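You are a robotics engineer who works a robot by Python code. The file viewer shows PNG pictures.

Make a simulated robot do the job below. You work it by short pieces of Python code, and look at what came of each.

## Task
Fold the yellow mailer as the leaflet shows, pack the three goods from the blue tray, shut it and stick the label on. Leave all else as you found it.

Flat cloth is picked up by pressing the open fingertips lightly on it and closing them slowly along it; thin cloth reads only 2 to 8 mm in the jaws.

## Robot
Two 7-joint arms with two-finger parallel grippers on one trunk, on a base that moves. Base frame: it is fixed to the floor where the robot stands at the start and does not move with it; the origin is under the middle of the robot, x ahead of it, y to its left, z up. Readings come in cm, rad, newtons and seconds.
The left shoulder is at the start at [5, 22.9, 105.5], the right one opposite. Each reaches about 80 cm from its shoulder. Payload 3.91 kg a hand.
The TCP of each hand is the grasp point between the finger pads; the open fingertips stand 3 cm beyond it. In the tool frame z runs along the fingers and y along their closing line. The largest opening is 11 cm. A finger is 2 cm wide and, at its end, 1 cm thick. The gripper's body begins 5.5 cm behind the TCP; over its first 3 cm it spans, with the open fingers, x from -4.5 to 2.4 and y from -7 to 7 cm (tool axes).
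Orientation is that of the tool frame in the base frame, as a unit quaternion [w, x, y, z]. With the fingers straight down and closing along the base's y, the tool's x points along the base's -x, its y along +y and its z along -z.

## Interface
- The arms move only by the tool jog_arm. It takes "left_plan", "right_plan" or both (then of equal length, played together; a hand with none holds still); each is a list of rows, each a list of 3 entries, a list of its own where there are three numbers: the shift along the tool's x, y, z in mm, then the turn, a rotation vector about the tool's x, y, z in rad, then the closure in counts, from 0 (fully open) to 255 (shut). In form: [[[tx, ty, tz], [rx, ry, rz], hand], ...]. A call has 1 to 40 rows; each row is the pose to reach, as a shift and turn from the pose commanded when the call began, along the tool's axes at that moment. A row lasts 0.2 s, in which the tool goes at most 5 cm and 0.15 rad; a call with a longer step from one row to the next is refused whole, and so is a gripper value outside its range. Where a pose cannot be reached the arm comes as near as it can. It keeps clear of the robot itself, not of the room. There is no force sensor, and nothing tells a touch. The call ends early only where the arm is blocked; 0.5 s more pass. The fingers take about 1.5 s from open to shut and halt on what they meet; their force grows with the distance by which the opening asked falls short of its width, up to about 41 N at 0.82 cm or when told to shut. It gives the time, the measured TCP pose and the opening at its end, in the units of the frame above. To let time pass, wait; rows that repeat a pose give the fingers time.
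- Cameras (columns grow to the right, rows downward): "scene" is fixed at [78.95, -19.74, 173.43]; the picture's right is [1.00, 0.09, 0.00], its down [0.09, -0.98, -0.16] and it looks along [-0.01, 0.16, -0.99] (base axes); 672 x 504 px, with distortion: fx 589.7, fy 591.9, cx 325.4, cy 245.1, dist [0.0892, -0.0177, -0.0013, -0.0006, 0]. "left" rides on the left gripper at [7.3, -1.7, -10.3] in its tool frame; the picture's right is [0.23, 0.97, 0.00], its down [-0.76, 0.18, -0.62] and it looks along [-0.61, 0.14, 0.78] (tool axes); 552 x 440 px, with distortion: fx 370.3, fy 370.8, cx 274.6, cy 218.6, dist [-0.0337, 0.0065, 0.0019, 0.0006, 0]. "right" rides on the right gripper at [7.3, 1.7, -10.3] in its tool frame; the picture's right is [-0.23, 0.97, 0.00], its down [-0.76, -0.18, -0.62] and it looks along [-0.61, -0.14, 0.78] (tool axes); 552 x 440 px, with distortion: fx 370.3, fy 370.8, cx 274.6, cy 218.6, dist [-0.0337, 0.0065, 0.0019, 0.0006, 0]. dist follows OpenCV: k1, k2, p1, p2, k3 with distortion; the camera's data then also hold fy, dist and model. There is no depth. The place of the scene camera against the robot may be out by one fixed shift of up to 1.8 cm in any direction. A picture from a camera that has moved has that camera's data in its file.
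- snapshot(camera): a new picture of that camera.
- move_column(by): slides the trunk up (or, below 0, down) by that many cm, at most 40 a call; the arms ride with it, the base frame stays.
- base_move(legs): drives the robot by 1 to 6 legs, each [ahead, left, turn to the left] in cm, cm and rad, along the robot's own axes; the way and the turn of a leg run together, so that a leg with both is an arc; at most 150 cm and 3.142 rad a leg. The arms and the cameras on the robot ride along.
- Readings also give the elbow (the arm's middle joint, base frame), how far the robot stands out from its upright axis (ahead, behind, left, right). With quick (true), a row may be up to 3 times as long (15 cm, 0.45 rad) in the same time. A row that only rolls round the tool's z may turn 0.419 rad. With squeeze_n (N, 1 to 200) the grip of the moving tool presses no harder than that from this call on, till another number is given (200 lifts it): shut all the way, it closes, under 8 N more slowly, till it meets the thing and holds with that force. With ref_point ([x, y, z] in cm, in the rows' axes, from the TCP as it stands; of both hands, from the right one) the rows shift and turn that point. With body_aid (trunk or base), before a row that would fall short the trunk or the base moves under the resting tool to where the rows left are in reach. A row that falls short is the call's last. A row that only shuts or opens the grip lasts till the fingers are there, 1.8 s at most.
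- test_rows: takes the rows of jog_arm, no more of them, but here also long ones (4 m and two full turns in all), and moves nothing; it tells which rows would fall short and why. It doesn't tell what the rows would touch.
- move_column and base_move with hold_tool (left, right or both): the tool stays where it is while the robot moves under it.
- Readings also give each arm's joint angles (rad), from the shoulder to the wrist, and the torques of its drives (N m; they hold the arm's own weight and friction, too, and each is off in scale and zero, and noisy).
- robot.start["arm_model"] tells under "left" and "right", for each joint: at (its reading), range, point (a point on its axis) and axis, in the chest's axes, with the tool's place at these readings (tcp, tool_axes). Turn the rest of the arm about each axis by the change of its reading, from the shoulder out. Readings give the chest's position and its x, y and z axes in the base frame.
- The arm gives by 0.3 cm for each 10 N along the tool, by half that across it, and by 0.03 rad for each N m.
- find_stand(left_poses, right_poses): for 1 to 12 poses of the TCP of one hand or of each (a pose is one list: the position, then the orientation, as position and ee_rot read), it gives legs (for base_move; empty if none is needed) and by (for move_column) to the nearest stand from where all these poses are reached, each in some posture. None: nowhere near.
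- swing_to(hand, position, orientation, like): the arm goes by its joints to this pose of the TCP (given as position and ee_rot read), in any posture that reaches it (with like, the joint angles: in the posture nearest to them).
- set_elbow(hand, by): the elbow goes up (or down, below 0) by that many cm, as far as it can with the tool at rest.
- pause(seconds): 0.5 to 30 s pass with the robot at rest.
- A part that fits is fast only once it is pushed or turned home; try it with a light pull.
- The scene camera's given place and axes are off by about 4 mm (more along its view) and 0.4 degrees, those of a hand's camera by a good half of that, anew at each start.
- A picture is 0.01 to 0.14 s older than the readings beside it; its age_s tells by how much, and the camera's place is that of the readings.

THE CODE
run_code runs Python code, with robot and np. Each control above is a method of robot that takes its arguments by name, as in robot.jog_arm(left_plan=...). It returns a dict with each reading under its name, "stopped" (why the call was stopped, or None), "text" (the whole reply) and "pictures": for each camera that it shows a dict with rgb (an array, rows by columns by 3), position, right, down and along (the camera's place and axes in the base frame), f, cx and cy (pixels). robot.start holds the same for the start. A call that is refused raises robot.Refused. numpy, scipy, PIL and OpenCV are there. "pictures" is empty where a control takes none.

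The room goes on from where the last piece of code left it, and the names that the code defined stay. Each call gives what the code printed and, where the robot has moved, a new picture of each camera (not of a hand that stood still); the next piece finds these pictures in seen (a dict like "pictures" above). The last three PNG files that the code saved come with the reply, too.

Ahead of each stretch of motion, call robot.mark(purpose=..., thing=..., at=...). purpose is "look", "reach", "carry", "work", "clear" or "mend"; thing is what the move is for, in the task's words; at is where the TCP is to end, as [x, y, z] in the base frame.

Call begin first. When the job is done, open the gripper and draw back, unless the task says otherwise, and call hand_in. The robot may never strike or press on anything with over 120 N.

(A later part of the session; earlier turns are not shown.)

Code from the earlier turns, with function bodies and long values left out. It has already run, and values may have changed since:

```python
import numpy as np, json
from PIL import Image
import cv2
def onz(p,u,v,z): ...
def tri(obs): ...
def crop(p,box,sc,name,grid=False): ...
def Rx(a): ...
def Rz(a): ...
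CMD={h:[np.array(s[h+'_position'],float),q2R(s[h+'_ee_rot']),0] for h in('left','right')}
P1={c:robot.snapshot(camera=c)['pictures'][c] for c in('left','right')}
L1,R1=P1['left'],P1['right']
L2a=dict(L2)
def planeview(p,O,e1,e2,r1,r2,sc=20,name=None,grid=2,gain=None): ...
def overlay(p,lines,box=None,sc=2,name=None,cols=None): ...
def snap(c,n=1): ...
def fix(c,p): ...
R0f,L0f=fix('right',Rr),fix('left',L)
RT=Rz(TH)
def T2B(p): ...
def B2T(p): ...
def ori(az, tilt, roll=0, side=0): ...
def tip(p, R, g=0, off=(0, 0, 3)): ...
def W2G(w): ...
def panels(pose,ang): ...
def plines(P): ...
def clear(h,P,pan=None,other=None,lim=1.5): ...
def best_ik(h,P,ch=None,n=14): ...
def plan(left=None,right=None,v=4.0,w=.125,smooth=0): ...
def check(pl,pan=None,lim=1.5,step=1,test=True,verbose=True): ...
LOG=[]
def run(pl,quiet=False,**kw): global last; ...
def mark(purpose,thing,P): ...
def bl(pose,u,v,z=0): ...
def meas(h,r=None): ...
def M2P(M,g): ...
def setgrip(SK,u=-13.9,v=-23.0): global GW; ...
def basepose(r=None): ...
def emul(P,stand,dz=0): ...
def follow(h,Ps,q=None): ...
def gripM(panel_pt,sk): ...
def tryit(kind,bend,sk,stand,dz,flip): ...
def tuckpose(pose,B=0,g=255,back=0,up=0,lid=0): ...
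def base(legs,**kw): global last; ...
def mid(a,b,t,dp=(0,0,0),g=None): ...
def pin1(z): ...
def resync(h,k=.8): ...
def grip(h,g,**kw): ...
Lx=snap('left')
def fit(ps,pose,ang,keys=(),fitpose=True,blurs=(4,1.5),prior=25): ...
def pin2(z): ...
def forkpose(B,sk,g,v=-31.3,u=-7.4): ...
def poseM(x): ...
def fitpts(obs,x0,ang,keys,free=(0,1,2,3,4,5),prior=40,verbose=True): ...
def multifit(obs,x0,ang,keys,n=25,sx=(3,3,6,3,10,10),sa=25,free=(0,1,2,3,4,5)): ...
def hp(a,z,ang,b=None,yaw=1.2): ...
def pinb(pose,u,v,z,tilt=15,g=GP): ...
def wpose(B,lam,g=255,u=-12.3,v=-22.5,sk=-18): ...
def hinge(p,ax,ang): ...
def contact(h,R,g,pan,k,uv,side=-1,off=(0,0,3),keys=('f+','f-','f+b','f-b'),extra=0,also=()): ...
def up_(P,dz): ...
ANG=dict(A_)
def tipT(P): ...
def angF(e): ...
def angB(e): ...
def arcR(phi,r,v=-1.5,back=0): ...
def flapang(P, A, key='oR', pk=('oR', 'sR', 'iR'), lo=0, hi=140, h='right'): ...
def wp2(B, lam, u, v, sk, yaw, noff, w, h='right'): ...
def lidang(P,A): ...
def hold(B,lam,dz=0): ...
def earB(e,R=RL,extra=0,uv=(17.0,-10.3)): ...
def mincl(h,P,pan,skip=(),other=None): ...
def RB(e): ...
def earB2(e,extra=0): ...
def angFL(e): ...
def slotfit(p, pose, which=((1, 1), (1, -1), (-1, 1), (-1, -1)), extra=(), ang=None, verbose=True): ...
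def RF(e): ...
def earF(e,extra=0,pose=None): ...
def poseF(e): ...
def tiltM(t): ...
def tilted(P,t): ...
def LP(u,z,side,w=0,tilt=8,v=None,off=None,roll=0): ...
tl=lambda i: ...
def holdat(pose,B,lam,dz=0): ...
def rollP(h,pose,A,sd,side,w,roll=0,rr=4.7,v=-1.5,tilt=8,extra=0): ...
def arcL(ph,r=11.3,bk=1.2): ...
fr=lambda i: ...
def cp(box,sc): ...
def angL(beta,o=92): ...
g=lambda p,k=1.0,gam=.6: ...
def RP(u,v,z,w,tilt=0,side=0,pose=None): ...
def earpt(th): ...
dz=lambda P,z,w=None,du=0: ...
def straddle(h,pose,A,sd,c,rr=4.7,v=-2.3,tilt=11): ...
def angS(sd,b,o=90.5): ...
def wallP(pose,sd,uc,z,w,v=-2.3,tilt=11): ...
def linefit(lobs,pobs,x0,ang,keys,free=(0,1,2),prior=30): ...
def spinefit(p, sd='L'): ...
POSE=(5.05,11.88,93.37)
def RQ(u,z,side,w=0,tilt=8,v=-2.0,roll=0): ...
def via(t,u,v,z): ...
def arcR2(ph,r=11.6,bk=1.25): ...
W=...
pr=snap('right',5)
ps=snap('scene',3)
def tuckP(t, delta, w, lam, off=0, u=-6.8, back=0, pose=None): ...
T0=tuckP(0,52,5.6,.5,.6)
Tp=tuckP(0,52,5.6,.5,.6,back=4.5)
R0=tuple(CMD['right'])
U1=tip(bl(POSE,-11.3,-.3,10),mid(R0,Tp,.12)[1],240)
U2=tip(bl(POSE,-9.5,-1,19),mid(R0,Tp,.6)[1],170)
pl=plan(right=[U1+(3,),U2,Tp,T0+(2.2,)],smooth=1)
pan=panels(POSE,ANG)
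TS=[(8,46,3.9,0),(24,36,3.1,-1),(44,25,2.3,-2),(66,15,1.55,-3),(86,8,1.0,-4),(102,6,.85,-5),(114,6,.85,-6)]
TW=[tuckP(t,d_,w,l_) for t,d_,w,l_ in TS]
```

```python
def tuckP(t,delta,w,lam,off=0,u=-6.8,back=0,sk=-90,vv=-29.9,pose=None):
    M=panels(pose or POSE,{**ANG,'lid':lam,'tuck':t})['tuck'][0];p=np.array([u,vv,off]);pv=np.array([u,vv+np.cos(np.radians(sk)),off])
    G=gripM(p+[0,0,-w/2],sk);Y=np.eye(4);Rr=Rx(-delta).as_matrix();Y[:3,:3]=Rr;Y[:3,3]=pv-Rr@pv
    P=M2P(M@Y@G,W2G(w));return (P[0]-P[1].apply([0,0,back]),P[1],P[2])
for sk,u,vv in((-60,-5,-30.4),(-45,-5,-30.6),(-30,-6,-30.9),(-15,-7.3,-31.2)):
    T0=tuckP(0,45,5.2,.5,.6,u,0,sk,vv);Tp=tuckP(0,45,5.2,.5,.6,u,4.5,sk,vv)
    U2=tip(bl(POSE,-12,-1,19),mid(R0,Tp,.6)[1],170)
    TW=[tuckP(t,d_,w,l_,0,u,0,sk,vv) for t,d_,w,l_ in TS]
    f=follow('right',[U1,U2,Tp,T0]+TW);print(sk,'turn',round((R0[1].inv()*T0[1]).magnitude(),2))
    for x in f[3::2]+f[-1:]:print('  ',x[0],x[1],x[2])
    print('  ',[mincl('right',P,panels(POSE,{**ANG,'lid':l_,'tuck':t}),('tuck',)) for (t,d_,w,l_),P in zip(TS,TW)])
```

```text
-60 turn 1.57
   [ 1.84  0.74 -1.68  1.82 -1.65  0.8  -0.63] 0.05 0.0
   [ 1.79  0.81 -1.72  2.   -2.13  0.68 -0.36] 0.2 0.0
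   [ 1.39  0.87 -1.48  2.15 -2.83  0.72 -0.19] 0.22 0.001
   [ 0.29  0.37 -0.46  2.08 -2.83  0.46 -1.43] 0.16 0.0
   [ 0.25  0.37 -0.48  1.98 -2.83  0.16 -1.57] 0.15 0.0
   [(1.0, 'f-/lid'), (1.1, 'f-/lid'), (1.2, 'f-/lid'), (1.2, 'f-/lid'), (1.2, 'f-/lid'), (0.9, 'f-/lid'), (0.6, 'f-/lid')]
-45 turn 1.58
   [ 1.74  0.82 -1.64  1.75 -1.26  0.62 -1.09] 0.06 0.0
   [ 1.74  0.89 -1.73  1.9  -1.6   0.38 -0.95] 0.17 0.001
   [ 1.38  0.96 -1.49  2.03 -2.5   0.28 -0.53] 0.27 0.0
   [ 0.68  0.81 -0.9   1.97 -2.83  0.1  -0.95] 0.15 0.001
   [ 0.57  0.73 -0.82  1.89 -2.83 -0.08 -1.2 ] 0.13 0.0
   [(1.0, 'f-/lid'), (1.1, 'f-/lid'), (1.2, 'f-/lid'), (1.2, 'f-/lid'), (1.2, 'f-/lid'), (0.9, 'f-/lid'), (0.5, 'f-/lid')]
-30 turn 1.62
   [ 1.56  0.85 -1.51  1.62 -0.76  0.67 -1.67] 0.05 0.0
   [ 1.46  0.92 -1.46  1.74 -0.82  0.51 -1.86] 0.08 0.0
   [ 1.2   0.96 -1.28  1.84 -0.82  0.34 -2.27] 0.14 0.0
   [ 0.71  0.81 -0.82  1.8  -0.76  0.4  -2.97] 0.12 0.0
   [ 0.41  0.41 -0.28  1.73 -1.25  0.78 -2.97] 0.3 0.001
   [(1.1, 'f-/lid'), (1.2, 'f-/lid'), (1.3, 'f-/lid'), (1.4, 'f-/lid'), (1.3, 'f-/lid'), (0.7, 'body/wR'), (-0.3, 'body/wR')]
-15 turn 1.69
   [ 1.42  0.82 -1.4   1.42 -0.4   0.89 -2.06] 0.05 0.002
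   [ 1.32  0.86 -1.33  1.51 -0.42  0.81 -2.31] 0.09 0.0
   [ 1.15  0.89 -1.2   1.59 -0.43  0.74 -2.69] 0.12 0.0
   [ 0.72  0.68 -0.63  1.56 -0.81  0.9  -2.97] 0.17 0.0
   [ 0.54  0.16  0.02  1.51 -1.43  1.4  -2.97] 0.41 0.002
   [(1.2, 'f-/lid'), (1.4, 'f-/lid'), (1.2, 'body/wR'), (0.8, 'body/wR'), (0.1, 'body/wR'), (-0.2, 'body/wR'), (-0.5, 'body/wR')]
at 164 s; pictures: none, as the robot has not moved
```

```python
sk,u,vv=-34,-6.2,-30.8
TS=[(8,40,3.9,-1),(24,32,3.1,-3),(44,23,2.3,-6),(66,14,1.55,-9),(86,7,1.0,-12),(102,5,.7,-14),(116,5,.7,-16)]
T0=tuckP(0,45,5.2,.5,.6,u,0,sk,vv);Tp=tuckP(0,45,5.2,.5,.6,u,5.5,sk,vv)
U1=tip(bl(POSE,-11.6,-.3,10),mid(R0,Tp,.12)[1],240);U2=tip(bl(POSE,-12.5,-1.8,19.5),mid(R0,Tp,.62)[1],170)
TW=[tuckP(t,d_,w,l_,0,u,0,sk,vv) for t,d_,w,l_ in TS]
plA=plan(right=[U1+(3,),U2,Tp,T0+(2.2,)],smooth=1)
for i,P in enumerate(plA['right']):print(i,tipT(P),int(P[2]),clear('right',P,pan,CMD['left'],1.5))
for (t,d_,w,l_),P in zip(TS,TW):print(t,tipT(P),RT.inv().apply(P[1].apply([0,0,1])).round(2),clear('right',P,panels(POSE,{**ANG,'lid':l_,'tuck':t}),CMD['left'],1.3))
for x in follow('right',[U1,U2,Tp,T0]+TW):print(x)
check(plan(right=[U1+(3,),U2,Tp,T0+(2.2,)]+TW),None,verbose=False)
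```

```text
0 [6.2 0.4 8.4] 245 []
1 [ 6.2  0.3 10.4] 235 []
2 [ 6.3  0.2 11.9] 225 []
3 [ 6.5  0.1 13.3] 214 []
4 [ 6.7 -0.  14.7] 204 []
5 [ 6.9 -0.2 16.1] 194 []
6 [ 7.2 -0.3 17.6] 183 []
7 [ 7.6 -0.3 19. ] 173 []
8 [ 8.5 -0.1 20.5] 165 []
9 [ 9.6  0.3 22. ] 158 []
10 [10.9  0.7 23.5] 151 []
11 [12.1  1.1 25. ] 144 ['f+/tuck 1.4']
12 [13.3  1.7 26.1] 137 []
13 [14.3  2.9 26.3] 135 []
14 [15.   4.5 25.6] 135 []
15 [15.6  6.3 24.7] 135 ['f-/lid 1.5', 'f-/tuck 0.7']
8 [15.9  6.3 24.2] [ 0.32  0.85 -0.42] ['f-/lid 1.1', 'f+/tuck 1.0', 'f-/tuck 0.2', 'f+b/tuck 1.0', 'f-b/tuck 1.1']
24 [15.6  6.3 23.8] [ 0.36  0.85 -0.38] ['f-/lid 1.2', 'f+/tuck 0.9', 'f-/tuck 0.2', 'f+b/tuck 0.8', 'f-b/tuck 1.0']
44 [15.5  6.3 23.2] [ 0.41  0.85 -0.32] ['f-/lid 1.3', 'f+/tuck 0.9', 'f-/tuck 0.1', 'f+b/tuck 0.7', 'f-b/tuck 0.7']
66 [15.5  6.3 22.3] [ 0.46  0.86 -0.23] ['f+/tuck 0.8', 'f-/tuck 0.1', 'f+b/tuck 0.6', 'f-b/tuck 0.5']
86 [15.8  6.3 21.3] [ 0.49  0.86 -0.14] ['f-/lid 1.3', 'f+/tuck 0.7', 'f-/tuck 0.1', 'f+b/tuck 0.6', 'f-b/tuck 0.3']
102 [16.1  6.3 20.5] [ 0.51  0.86 -0.03] ['f-/lid 1.0', 'f+/tuck 0.5', 'f-/tuck 0.1', 'f+b/tuck 0.4', 'f-b/tuck 0.2']
116 [16.5  6.3 19.8] [0.5  0.86 0.09] ['f-/lid 0.6', 'f+/tuck 0.5', 'f-/tuck 0.1', 'f+b/tuck 0.4', 'f-b/tuck 0.2', 'body/wR -0.1']
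(array([ 1.77,  0.69, -1.82,  1.82, -1.45,  1.26, -1.96]), np.float64(0.07), np.float64(0.0))
(array([ 1.71,  0.99, -1.61,  1.8 , -1.03,  1.05, -1.81]), np.float64(0.05), np.float64(0.002))
(array([ 1.64,  0.99, -1.51,  1.7 , -0.81,  0.75, -1.58]), np.float64(0.05), np.float64(0.002))
(array([ 1.62,  0.86, -1.56,  1.66, -0.86,  0.64, -1.55]), np.float64(0.07), np.float64(0.0))
(array([ 1.6 ,  0.86, -1.55,  1.66, -0.87,  0.62, -1.58]), np.float64(0.03), np.float64(0.0))
(array([ 1.56,  0.89, -1.54,  1.72, -0.91,  0.53, -1.64]), np.float64(0.04), np.float64(0.001))
(array([ 1.5 ,  0.92, -1.52,  1.77, -0.95,  0.43, -1.76]), np.float64(0.06), np.float64(0.002))
(array([ 1.37,  0.94, -1.44,  1.81, -0.96,  0.32, -1.97]), np.float64(0.11), np.float64(0.0))
(array([ 1.17,  0.92, -1.27,  1.81, -0.93,  0.27, -2.24]), np.float64(0.15), np.float64(0.0))
(array([ 0.89,  0.85, -1.  ,  1.78, -0.89,  0.29, -2.62]), np.float64(0.13), np.float64(0.0))
(array([ 0.66,  0.7 , -0.73,  1.71, -0.88,  0.4 , -2.97]), np.float64(0.13), np.float64(0.0))
right rows 25 min joint margin 0.03 end q [ 0.66  0.7  -0.73  1.71 -0.88  0.4  -2.97]
every row is in reach
at 164 s; pictures: scene
```

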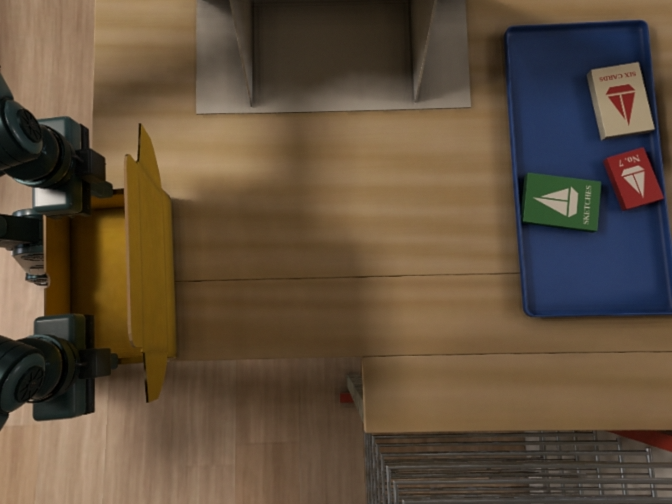

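```python
sk,u,vv=-37,-6.3,-30.8
TS=[(8,40,3.9,-1),(24,32,3.1,-3),(44,23,2.3,-6),(66,14,1.55,-9),(86,7,1.0,-12),(101,5,.65,-14),(114,5,.65,-16)]
T0=tuckP(0,45,5.2,.5,.6,u,0,sk,vv);Tp=tuckP(0,45,5.2,.5,.6,u,5.5,sk,vv)
U1=tip(bl(POSE,-11.6,-.3,10),mid(R0,Tp,.12)[1],240);U2=tip(bl(POSE,-12.5,-1.5,20),mid(R0,Tp,.62)[1],170)
TW=[tuckP(t,d_,w,l_,0,u,0,sk,vv) for t,d_,w,l_ in TS]
plA=plan(right=[U1+(3,),U2,Tp,T0+(2.2,)],smooth=1)
print(clear('right',TW[-1],panels(POSE,{**ANG,'lid':-16,'tuck':114}),CMD['left'],.5))
mark('reach','tuck flap of the mailer lid',T0)
r=run(plA,squeeze_n=200)
pr=snap('right',3);ps=snap('scene',3)
overlay(g(pr,1.1,.8),plines(pan),None,1.8,'b.png')
overlay(g(ps,1.1),plines(pan),(20,100,220,420),3,'a.png')
```

```text
['f+/tuck 0.4', 'f-/tuck 0.1', 'f+b/tuck 0.4', 'f-b/tuck 0.3', 'body/wR 0.4']
t 168.2 stopped None chest [2.23, -17.32, 117.6]
left tipT [ 4.96 23.23  6.73] errT [ 0.08 -0.15  0.68] 0.005 w 0.01 q [ 1.88  0.51 -2.05  1.85 -1.49  1.17 -1.8 ] tau [5.44, -1.38, 2.7, -0.53, 0.05, -0.13, -0.03]
right tipT [15.75  6.14 24.6 ] errT [ 0.1  -0.05 -0.11] 0.002 w 5.15 q [ 1.67  0.86 -1.6   1.68 -0.94  0.62 -1.44] tau [14.11, -1.59, 6.68, 0.3, 0.29, -0.74, 0.04]
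at 168 s; pictures: scene, right, b.png, a.png
```

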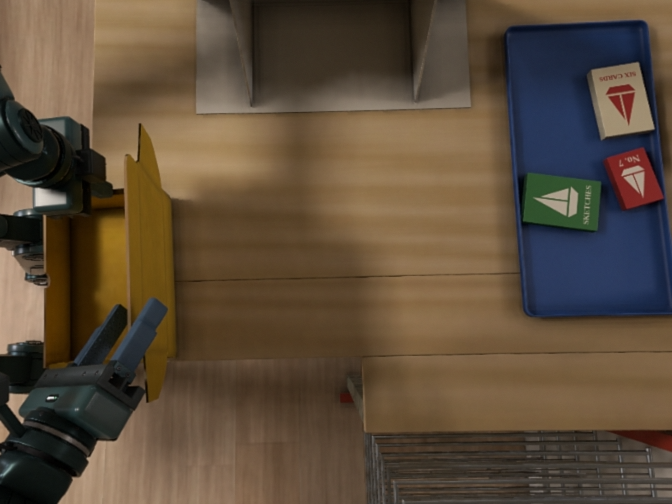

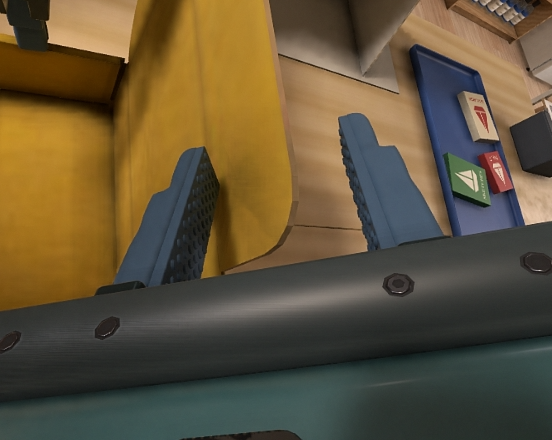

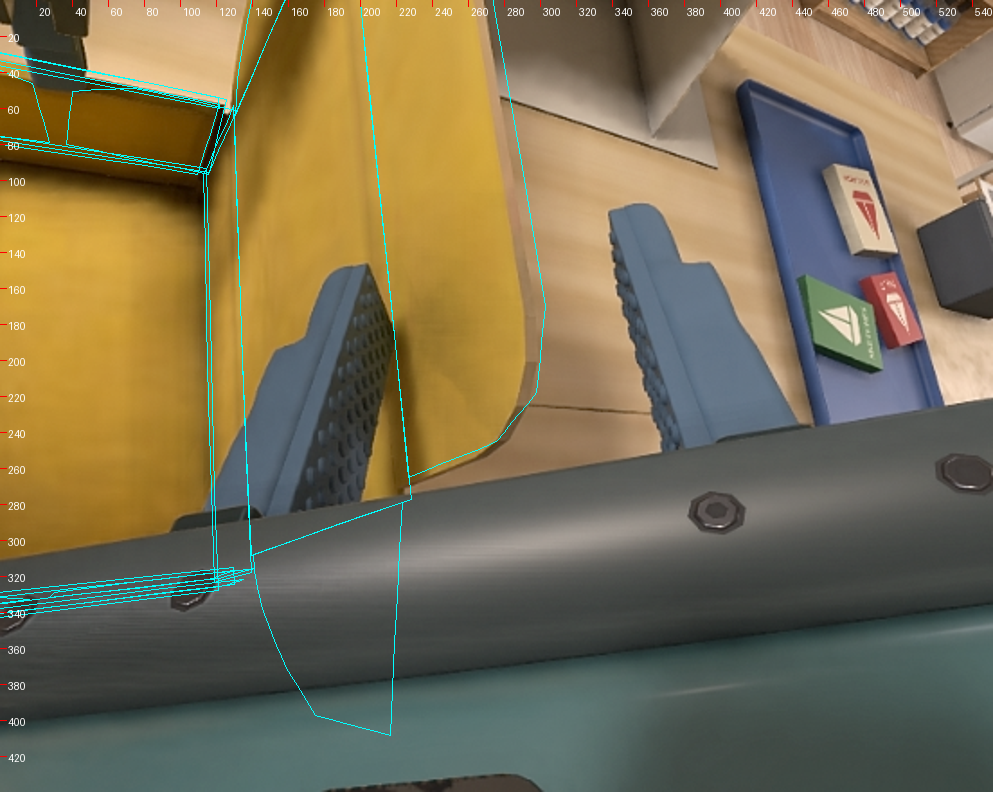

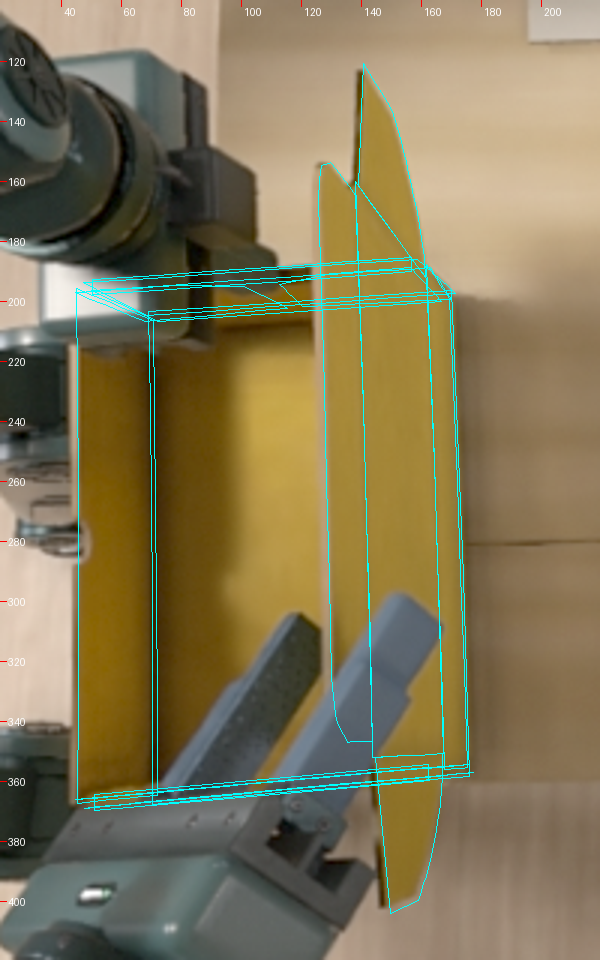

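```python
Rg=snap('right',8)
pl=plan(right=[P+(1.0,) for P in TW],w=.11)
mark('work','tuck flap of the mailer lid',TW[-1])
r=run(pl)
pr=snap('right',3);ps=snap('scene',3)
pan=panels(POSE,{**ANG,'lid':-16,'tuck':114})
overlay(g(pr,1.1,.8),plines(pan),None,1.8,'b.png')
overlay(g(ps,1.1),plines(pan),(20,100,260,440),3,'a.png')
```

```text
t 170.8 stopped None chest [2.22, -17.3, 117.6]
left tipT [ 4.99 23.22  6.73] errT [ 0.1  -0.16  0.68] 0.006 w 0.01 q [ 1.88  0.51 -2.05  1.85 -1.49  1.17 -1.8 ] tau [5.09, -0.65, 2.11, -0.36, 0.09, 0.03, -0.04]
right tipT [16.48  6.37 19.63] errT [-0.02  0.12 -0.25] 0.008 w 0.85 q [ 0.66  0.73 -0.75  1.77 -1.02  0.32 -2.79] tau [13.36, 3.23, 6.43, 3.32, 0.08, -1.39, -0.03]
at 171 s; pictures: scene, right, b.png, a.png
```

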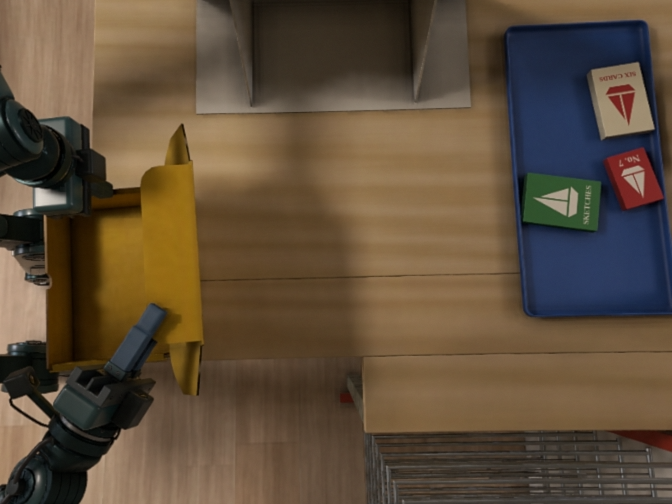

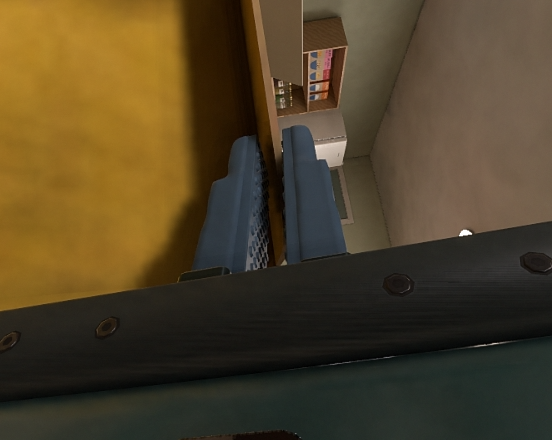

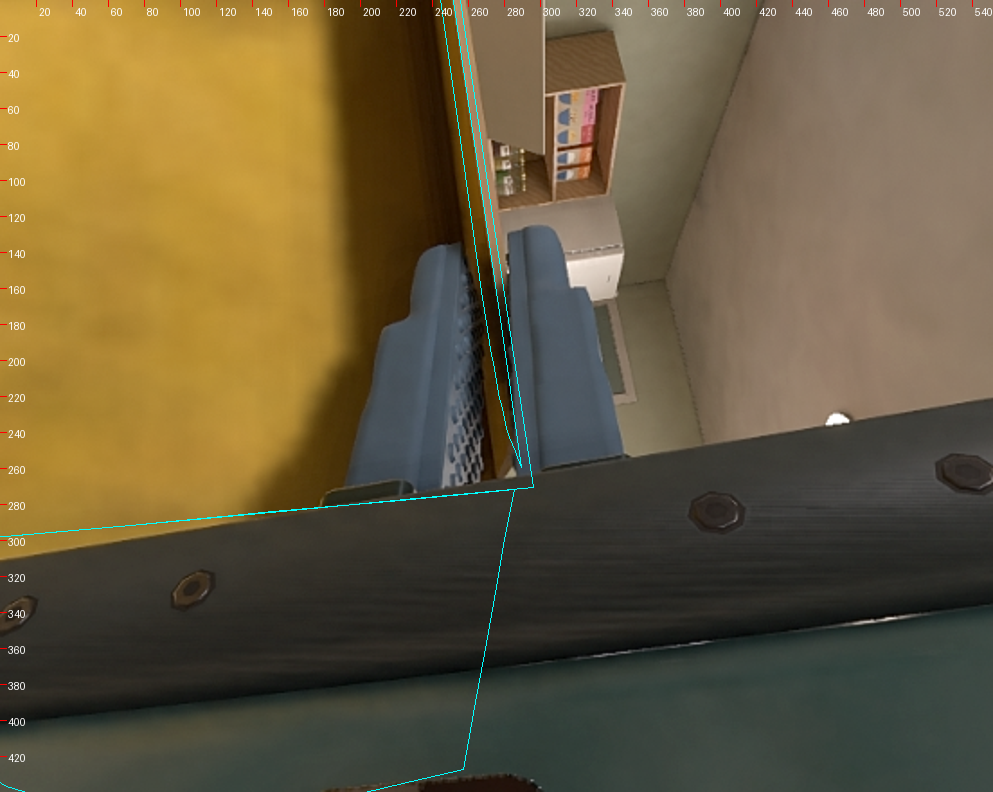

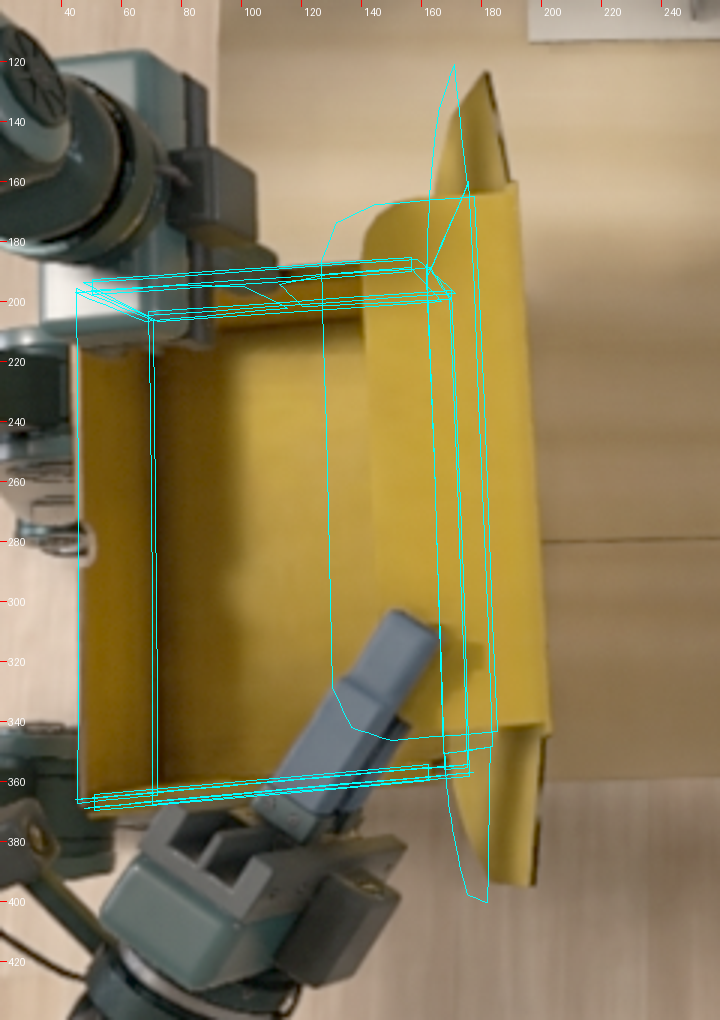

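```python
crop(Rg,(400,20,552,250),5,'a.png',True)
Sg=snap('scene',10)
crop(Sg,(500,10,672,260),5,'b.png',True)
L2f=fix('left',L2a)
crop(L2f,(0,0,200,180),6,'c.png',True)
```

```text
at 171 s; pictures: a.png, b.png, c.png
```

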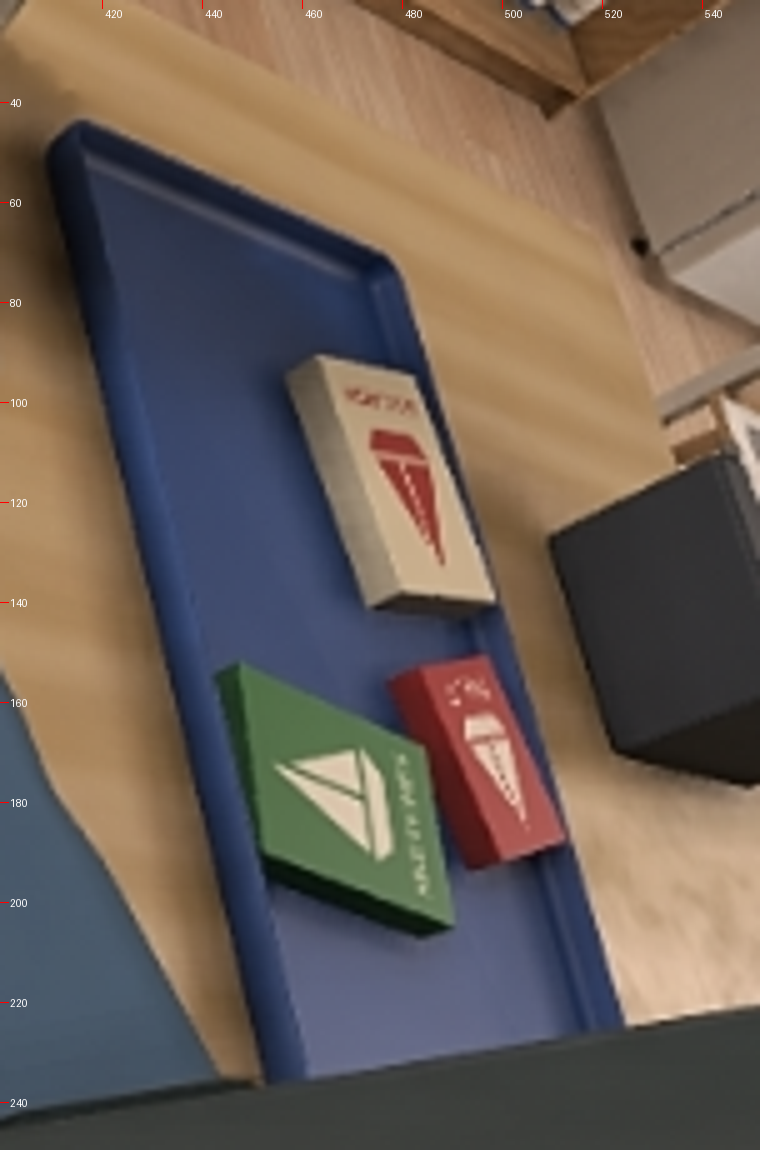

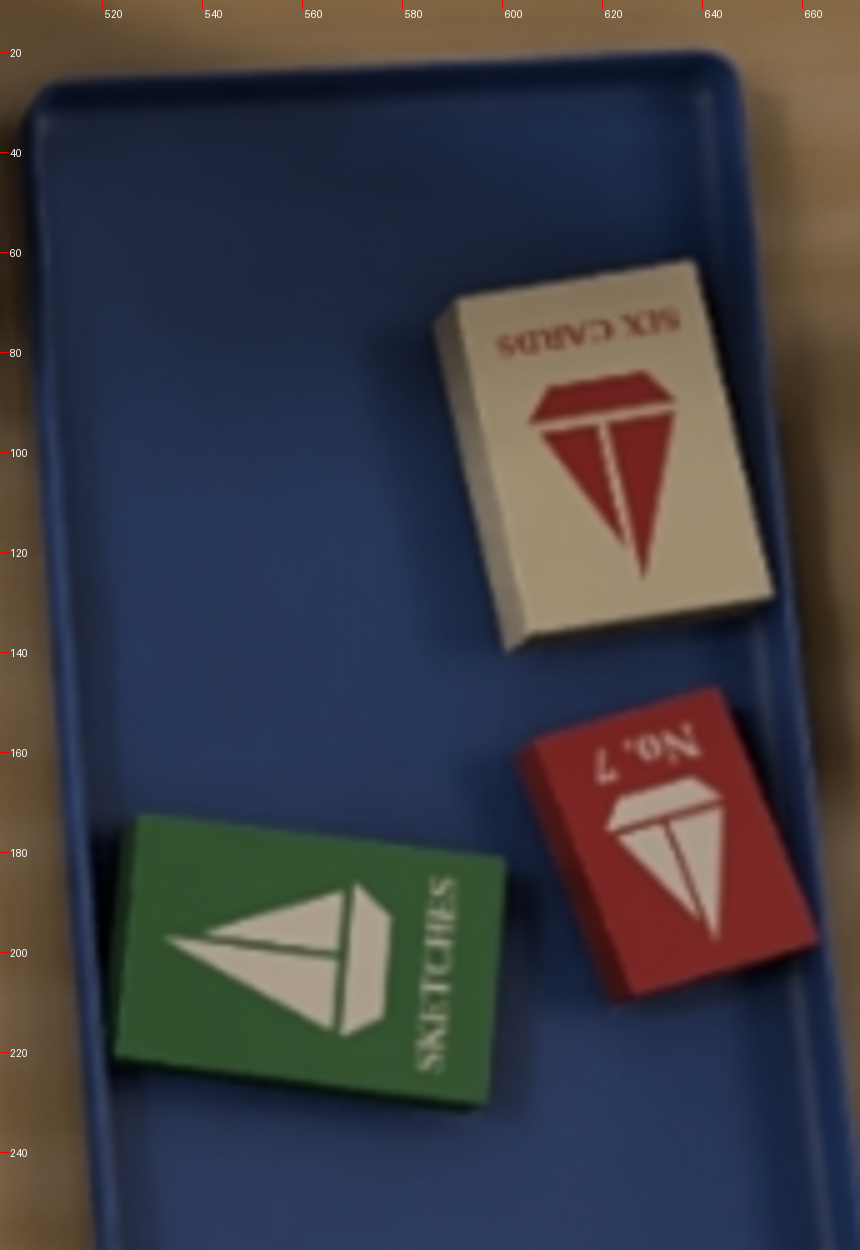

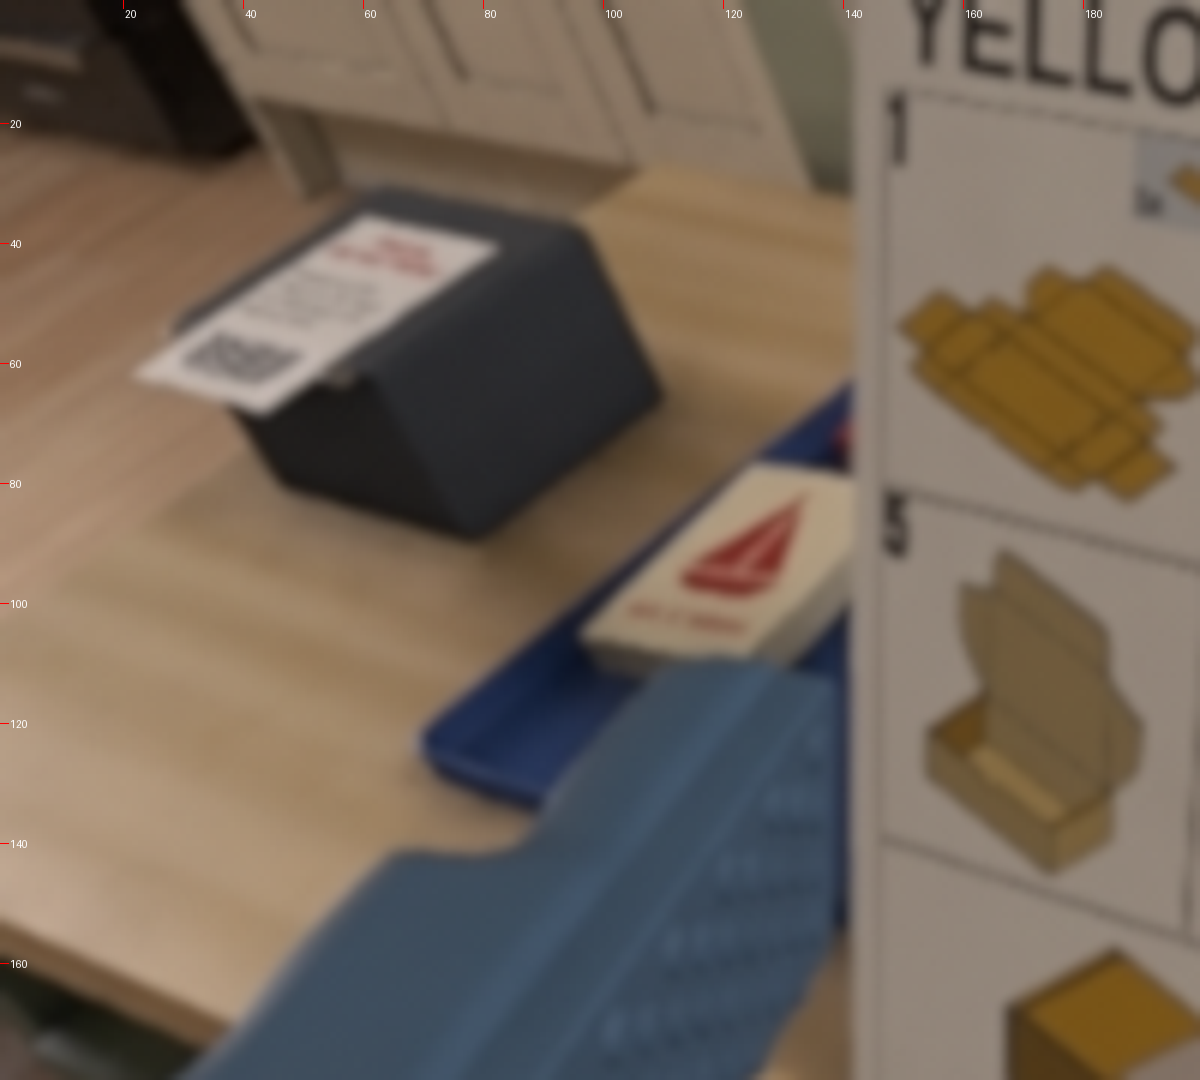

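```python
g_=cp((400,20),5);s=cp((500,10),5);l=cp((0,0),6)
def T3(*obs): X,e=tri([(p,*px) for p,px in obs]);return B2T(X).round(1),e
GOODS={}
for nm,pts in {'green':[((240,662),(137,813)),((425,745),(506,858)),((455,925),(487,1103)),((262,848),(114,1055))],
 'red':[((420,665),(534,745)),((488,656),(718,686)),((566,840),(820,942)),((501,862),(641,996))],
 'beige':[((318,355),(456,298)),((414,376),(693,260)),((497,602),(775,597)),((405,594),(528,636))]}.items():
    Ps=[T3((Rg,g_(*a)),(Sg,s(*b))) for a,b in pts];print(nm,Ps)
    h=np.mean([p[0][2] for p in Ps]);Q=np.array([B2T(onz(Sg,*s(*b),86.3+h)) for a,b in pts])
    e1=(Q[1]-Q[0]+Q[2]-Q[3])/2;e2=(Q[3]-Q[0]+Q[2]-Q[1])/2;print(' h',h,'c',Q.mean(0).round(1),'sides',np.linalg.norm(e1).round(2),np.linalg.norm(e2).round(2),'ang',np.degrees(np.arctan2(e1[1],e1[0])).round(1),np.degrees(np.arctan2(e2[1],e2[0])).round(1))
print('beige foot',T3((Rg,g_(367,609)),(Sg,s(506,654))),T3((Rg,g_(287,374)),(Sg,s(434,323))),'red foot',T3((Rg,g_(468,869)),(Sg,s(613,1004))))
print('tray corners',T3((Rg,g_(75,122)),(Sg,s(38,90))),T3((Rg,g_(395,258)),(Sg,s(735,58))))
print('table corner',B2T(onz(Rg,*g_(600,228),86)).round(1),B2T(onz(Rg,*g_(672,470),86)).round(1),B2T(onz(Rg,*g_(120,0),86)).round(1),B2T(onz(L2f,*l(648,168),86)).round(1),B2T(onz(L2f,*l(0,915),86)).round(1),B2T(onz(L2f,*l(240,455),86)).round(1))
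print('block foot',[B2T(onz(Rg,*g_(*p),86)).round(1) for p in((548,538),(613,750),(750,787))],[B2T(onz(L2f,*l(*p),86)).round(1) for p in((478,542),(664,398),(283,485))])
print('block top',T3((Rg,g_(722,452)),(L2f,l(365,360))))
for z in(8,9,10):print(z,[B2T(onz(L2f,*l(*p),86.3+z)).round(1) for p in((133,375),(265,414),(499,246),(365,216))])
print('floor things',[B2T(onz(Rg,*g_(*p),0)).round(0) for p in((640,250),(550,118),(360,0))])
```

```text
green [(array([65. , 26. ,  1.6]), [0.27, 0.27]), (array([75.4, 24.4,  1.6]), [0.23, 0.23]), (array([74.2, 17.2,  1.6]), [0.23, 0.23]), (array([63.8, 18.9,  1.5]), [0.18, 0.18])]
 h 1.5750000000000002 c [69.5 21.8  1.6] sides 10.56 7.32 ang -9.1 -99.2
red [(array([76.4, 27.8,  1.7]), [0.17, 0.17]), (array([81.8, 29.3,  1.6]), [0.29, 0.29]), (array([83.9, 21.6,  1.5]), [0.24, 0.24]), (array([78.9, 20.2,  1.4]), [0.25, 0.25])]
 h 1.5499999999999998 c [80.2 24.9  1.6] sides 5.44 7.96 ang 16.2 -73.9
beige [(array([75.3, 41.5,  1.6]), [0.29, 0.29]), (array([82.2, 42.3,  1.7]), [0.27, 0.27]), (array([83.6, 31.9,  1.7]), [0.23, 0.23]), (array([76.5, 30.9,  1.8]), [0.31, 0.31])]
 h 1.7 c [79.3 36.9  1.7] sides 7.04 10.56 ang 7.3 -82.7
beige foot (array([76.6, 31. ,  0.2]), [0.23, 0.23]) (array([75.2, 41.4,  0.2]), [0.24, 0.24]) red foot (array([78.6, 20.3,  0.2]), [0.21, 0.21])
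tray corners (array([63.5, 48.8,  1.3]), [0.27, 0.27]) (array([84. , 48.8,  1.5]), [0.13, 0.13])
table corner [110.4  60.5  -0.3] [109.3  45.3  -0.3] [71.4 59.1 -0.3] [109.3  12.6  -0.3] [93.4 60.  -0.3] [109.   37.1  -0.3]
block foot [array([94.1, 38. , -0.3]), array([94.2, 27.5, -0.3]), array([106.5,  27.4,  -0.3])] [array([93.4, 37.9, -0.3]), array([93.5, 27.6, -0.3]), array([105.1,  38. ,  -0.3])]
block top (array([93.8, 38. ,  7.2]), [0.03, 0.03])
8 [array([100.6,  42.5,   8. ]), array([93. , 42.6,  8. ]), array([93.4, 31.2,  8. ]), array([101.1,  31.2,   8. ])]
9 [array([98.3, 43.5,  9. ]), array([90.9, 43.6,  9. ]), array([91.3, 32.5,  9. ]), array([98.7, 32.5,  9. ])]
10 [array([96. , 44.5, 10. ]), array([88.8, 44.6, 10. ]), array([89.2, 33.8, 10. ]), array([96.4, 33.8, 10. ])]
floor things [array([364., 204., -86.]), array([345., 227., -86.]), array([288., 229., -86.])]
at 171 s; pictures: none, as the robot has not moved
```

```python
ims=[]
for n in['R1','L2','L0f','Lx','La','R1f','Rx_','Ra_','R0f']:
    p=globals()[n];print(n,B2T(p['position']).round(0),RT.inv().apply(p['along']).round(2));ims.append(cv2.resize(p['rgb'],(460,367)))
Image.fromarray(np.vstack([np.hstack(ims[i:i+3]) for i in(0,3,6)])).save('a.png')
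print(B2T(L1['position']).round(0),RT.inv().apply(L1['along']).round(2))
print([k for k in P1] if isinstance(P1,dict) else type(P1))
```

```text
R1 [-15.   7.  49.] [ 0.91 -0.24 -0.35]
L2 [15. 79. 45.] [ 0.35 -0.49 -0.8 ]
L0f [-8. 40. 27.] [ 0.62  0.08 -0.78]
Lx [ 8. 35. 21.] [-0.15  0.05 -0.99]
La [-1. 13. 11.] [ 0.76  0.16 -0.63]
R1f [-14.   7.  49.] [ 0.91 -0.24 -0.34]
Rx_ [ 11. -35.  -2.] [-0.09  0.98  0.15]
Ra_ [17. -3. 18.] [-0.13  0.28 -0.95]
R0f [-11.  13.  25.] [ 0.59 -0.21 -0.78]
[-10.  47.  49.] [ 0.94 -0.08 -0.34]
['left', 'right']
at 171 s; pictures: a.png
```

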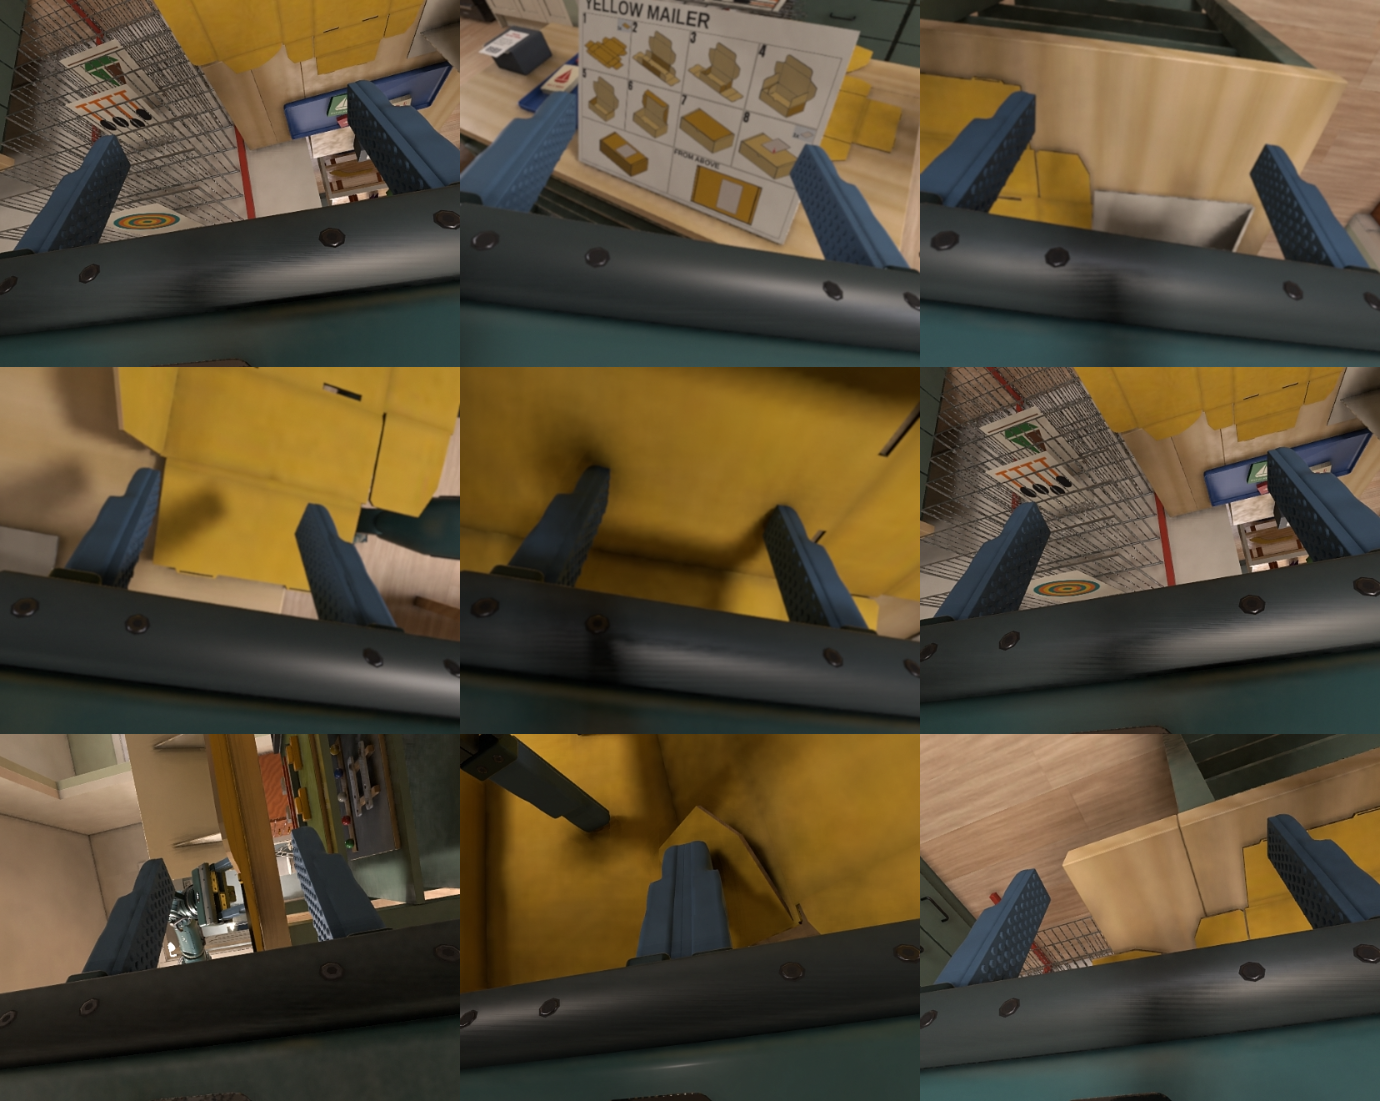

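```python
def campose(h,L,ref):
    m0=meas(h);m1=meas(h,L);D=m1[1]*m0[1].inv();p=dict(ref);p['position']=m1[0]+D.apply(np.array(ref['position'])-m0[0])
    for k in('right','down','along'):p[k]=D.apply(ref[k])
    return p
pr=snap('right')
for t_,pts,tops in((114.3,[(133,160),(130,186),(195,45),(30,155)],[(42,80),(0,150)]),(126.1,[(130,165),(130,190),(178,88),(70,170)],[(85,110),(0,240)]),(128.8,[(85,152),(84,186),(0,125),(100,15)],[(0,65)])):
    L=[x for x in LOG if abs(x['time_s']-t_)<.05][0];p=campose('right',L,pr)
    print(t_,B2T(p['position']).round(0),'floor',[B2T(onz(p,*q,0)).round(0)[:2].tolist() for q in pts],'z75',[B2T(onz(p,*q,75)).round(0)[:2].tolist() for q in tops])
print('Lx leg',[B2T(onz(Lx,*q,0)).round(0)[:2].tolist() for q in((497,283),(551,295))])
crop(L0f,(440,200,552,380),5,'a.png',True)
crop(L1,(200,100,552,330),3,'b.png',True)
```

```text
114.3 [26. -7. 25.] floor [[-139.0, 137.0], [-137.0, 117.0], [-94.0, 213.0], [-296.0, 214.0]] z75 [[-92.0, 106.0], [-107.0, 80.0]]
126.1 [ 26. -11.  24.] floor [[-184.0, 183.0], [-172.0, 153.0], [-152.0, 257.0], [-293.0, 231.0]] z75 [[-89.0, 104.0], [-105.0, 49.0]]
128.8 [19. -7. 27.] floor [[-108.0, 114.0], [-103.0, 92.0], [-181.0, 154.0], [-129.0, 238.0]] z75 [[-58.0, 69.0]]
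Lx leg [[-85.0, 48.0], [-106.0, 49.0]]
at 171 s; pictures: a.png, b.png
```

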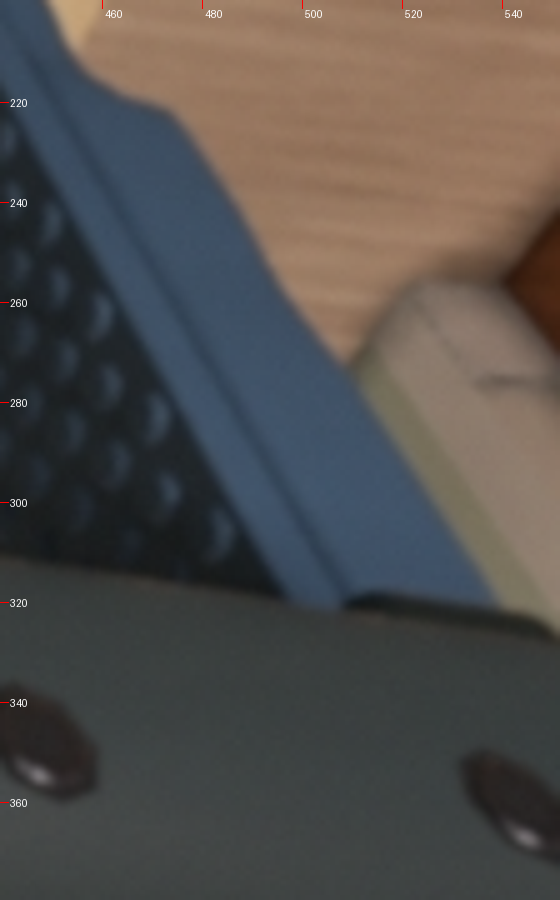

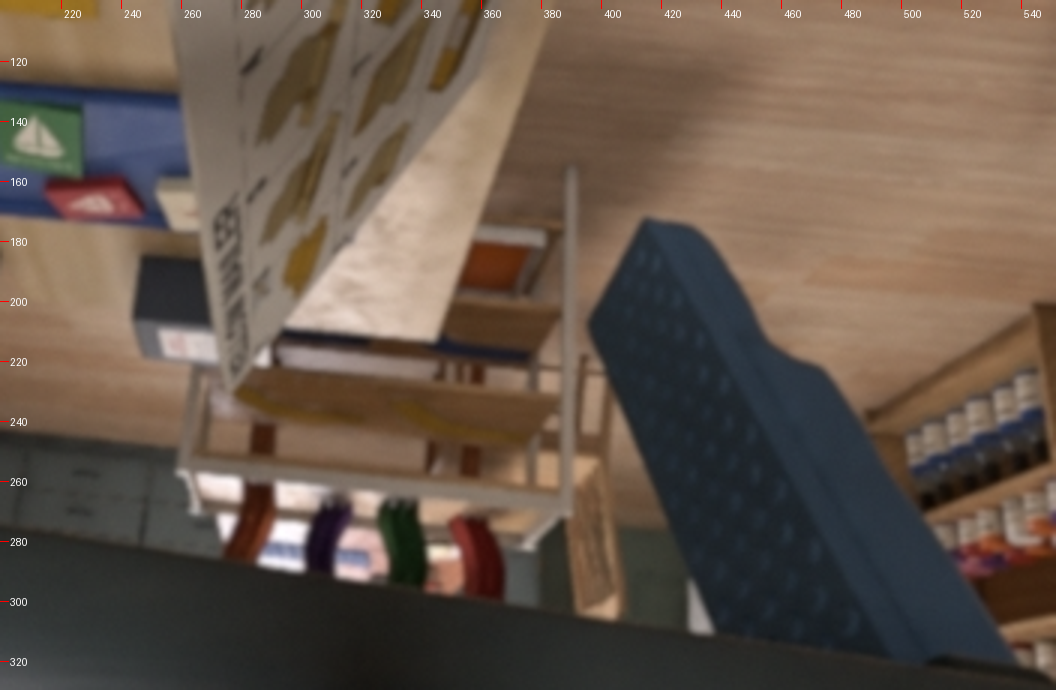

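```python
L1f=fix('left',L1)
print('cart foot',B2T(onz(L1f,390,156,0)).round(0),'shelf',[B2T(onz(L1f,*q,0)).round(0) for q in((546,200),(490,237))])
for z in(0,20,45):print('grey thing z',z,[B2T(onz(L0f,*q,z)).round(0) for q in((510,270),(525,256),(541,256),(551,240),(540,320))])
print('L0f floor seen to',[B2T(onz(L0f,*q,0)).round(0) for q in((551,0),(551,120),(551,230))])
print('L1 floor seen',[B2T(onz(L1f,*q,0)).round(0) for q in((420,0),(551,0),(551,100),(551,190))])
print('L2 floor seen',[B2T(onz(L2f,*q,0)).round(0) for q in((551,100),(551,300),(0,30),(0,90))])
```

```text
cart foot [212. 100. -86.] shelf [array([255., 230., -86.]), array([348., 232., -86.])]
grey thing z 0 [array([ 99., 160., -86.]), array([ 90., 162., -86.]), array([ 89., 169., -86.]), array([ 80., 168., -86.]), array([132., 195., -86.])]
grey thing z 20 [array([ 80., 139., -66.]), array([ 73., 141., -66.]), array([ 72., 147., -66.]), array([ 64., 146., -66.]), array([107., 168., -66.])]
grey thing z 45 [array([ 57., 113., -41.]), array([ 51., 114., -41.]), array([ 51., 118., -41.]), array([ 45., 118., -41.]), array([ 77., 134., -41.])]
L0f floor seen to [array([ -3., 117., -86.]), array([ 30., 137., -86.]), array([ 75., 165., -86.])]
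L1 floor seen [array([ 95.,  83., -86.]), array([ 91., 130., -86.]), array([145., 164., -86.]), array([239., 223., -86.])]
L2 floor seen [array([ -25., -132.,  -86.]), array([-36., -11., -86.]), array([390., -81., -86.]), array([303., -19., -86.])]
at 171 s; pictures: none, as the robot has not moved
```

```python
GOODS={'green':((69.5,21.8),-9.1,10.56,7.32,1.6),'red':((80.2,24.9),106.2,7.96,5.44,1.6),'beige':((79.3,36.9),97.3,10.56,7.04,1.7)}
DEST=(98.3,54.3,0.0)
def vert(a,b,z,camaz,w,tilt=0):
    # fingers down, camera on the side camaz (table frame); tilt>0 leans the wrist towards the camera's side
    return tip((a,b,z),ori(camaz+180,tilt,0),W2G(w) if w>0 else 255)
for stand in((93,91,-68),(92,92,-62),(94,90,-74)):
    print(stand)
    for nm,h,P in(('green','right',vert(69.5,21.8,.45,-9.1,9.3)),('green hover','right',vert(69.5,21.8,10,-9.1,9.3)),('red','right',vert(80.2,24.9,.45,16.2,9.5)),('beige','right',vert(79.1,38.4,.45,97.3,8,10)),('put green','right',vert(102.5,55,.4,0,7.3)),('put beige','right',vert(92.5,55,.4,90,7,10)),('box','left',wallP(DEST,'L',11.6,2.5,0,0,6))):
        if nm=='box':P=tip(bl(DEST,11.6,0,2.5),ori(-90,6,0),255)
        E=emul(P,stand);m_,q=best_ik(h,E);print('  ',nm,None if m_ is None else round(m_,2),q.round(2))
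R0=tuple(CMD['right'])
Ra=(R0[0]+RT.apply([0,0,.6]),R0[1],W2G(2.6));Rb=(R0[0]-R0[1].apply([0,0,6.5])+RT.apply([-1,0,1]),R0[1],W2G(5))
RTR=tip((-2,-12,16),ori(5,42,90),W2G(9))
Ws=[Ra,Rb,mid(Rb,RTR,.5,(0,-1,2)),RTR]
for x in follow('right',Ws):print(x)
```

```text
(93, 91, -68)
   green 0.64 [ 1.43  0.9  -1.66  0.89 -1.52  1.37 -1.03]
   green hover 0.54 [ 1.78  0.91 -1.96  0.95 -1.34  1.46 -1.02]
   red 0.69 [ 1.52  0.8  -1.8   1.12 -1.48  1.32 -1.16]
   beige 0.54 [ 1.1   1.2  -1.33  1.97 -1.95  1.37 -2.1 ]
   put green 0.56 [ 1.5   0.44 -1.79  1.95 -1.73  1.37  0.35]
   put beige 0.19 [ 1.3   0.76 -1.66  2.32 -2.07  1.57 -1.17]
   box 0.64 [ 1.64  0.33 -1.87  1.87 -1.69  1.25 -1.96]
(92, 92, -62)
   green 0.65 [ 1.42  1.05 -1.65  0.97 -1.51  1.36 -1.  ]
   green hover 0.53 [ 1.8   1.06 -1.94  1.02 -1.39  1.48 -0.99]
   red 0.65 [ 1.45  0.95 -1.68  1.18 -1.56  1.36 -1.13]
   beige 0.5 [ 1.29  1.34 -1.56  2.01 -1.9   1.27 -2.05]
   put green 0.52 [ 1.5   0.55 -1.79  1.99 -1.73  1.36  0.39]
   put beige 0.16 [ 0.85  0.82 -1.19  2.36 -2.21  1.82 -1.29]
   box 0.61 [ 1.63  0.21 -1.85  1.73 -1.65  1.24 -2.09]
(94, 90, -74)
   green 0.66 [ 1.49  0.74 -1.78  0.8  -1.43  1.34 -1.08]
   green hover 0.55 [ 1.75  0.75 -1.96  0.86 -1.3   1.46 -1.06]
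   red 0.67 [ 1.57  0.65 -1.9   1.04 -1.4   1.29 -1.21]
   beige 0.58 [ 1.16  1.08 -1.38  1.93 -1.95  1.39 -2.13]
   put green 0.6 [ 1.49  0.34 -1.78  1.92 -1.73  1.38  0.31]
   put beige 0.22 [ 1.32  0.66 -1.69  2.29 -2.06  1.57 -1.2 ]
   box 0.51 [ 1.41  0.48 -1.63  2.   -1.86  1.48 -1.89]
(array([ 0.67,  0.74, -0.76,  1.78, -1.02,  0.31, -2.77]), np.float64(0.02), np.float64(0.0))
(array([ 0.43,  0.89, -0.54,  1.94, -0.9 ,  0.37, -2.87]), np.float64(0.09), np.float64(0.0))
(array([ 2.25,  1.3 , -2.54,  2.43, -0.05, -0.48, -2.97]), np.float64(0.6), np.float64(0.087))
(array([ 2.45,  0.87, -2.54,  2.48,  0.92, -1.01, -2.97]), np.float64(0.16), np.float64(0.217))
at 171 s; pictures: none, as the robot has not moved
```

```python
S=snap('scene',2);Image.fromarray(S['rgb']).resize((1344,1008),Image.BICUBIC).save('s.png')
L=snap('left');Rr=snap('right');Image.fromarray(np.hstack([g(L)['rgb'],g(Rr)['rgb']])).save('h.png')
```

```text
at 171 s; pictures: s.png, h.png
```

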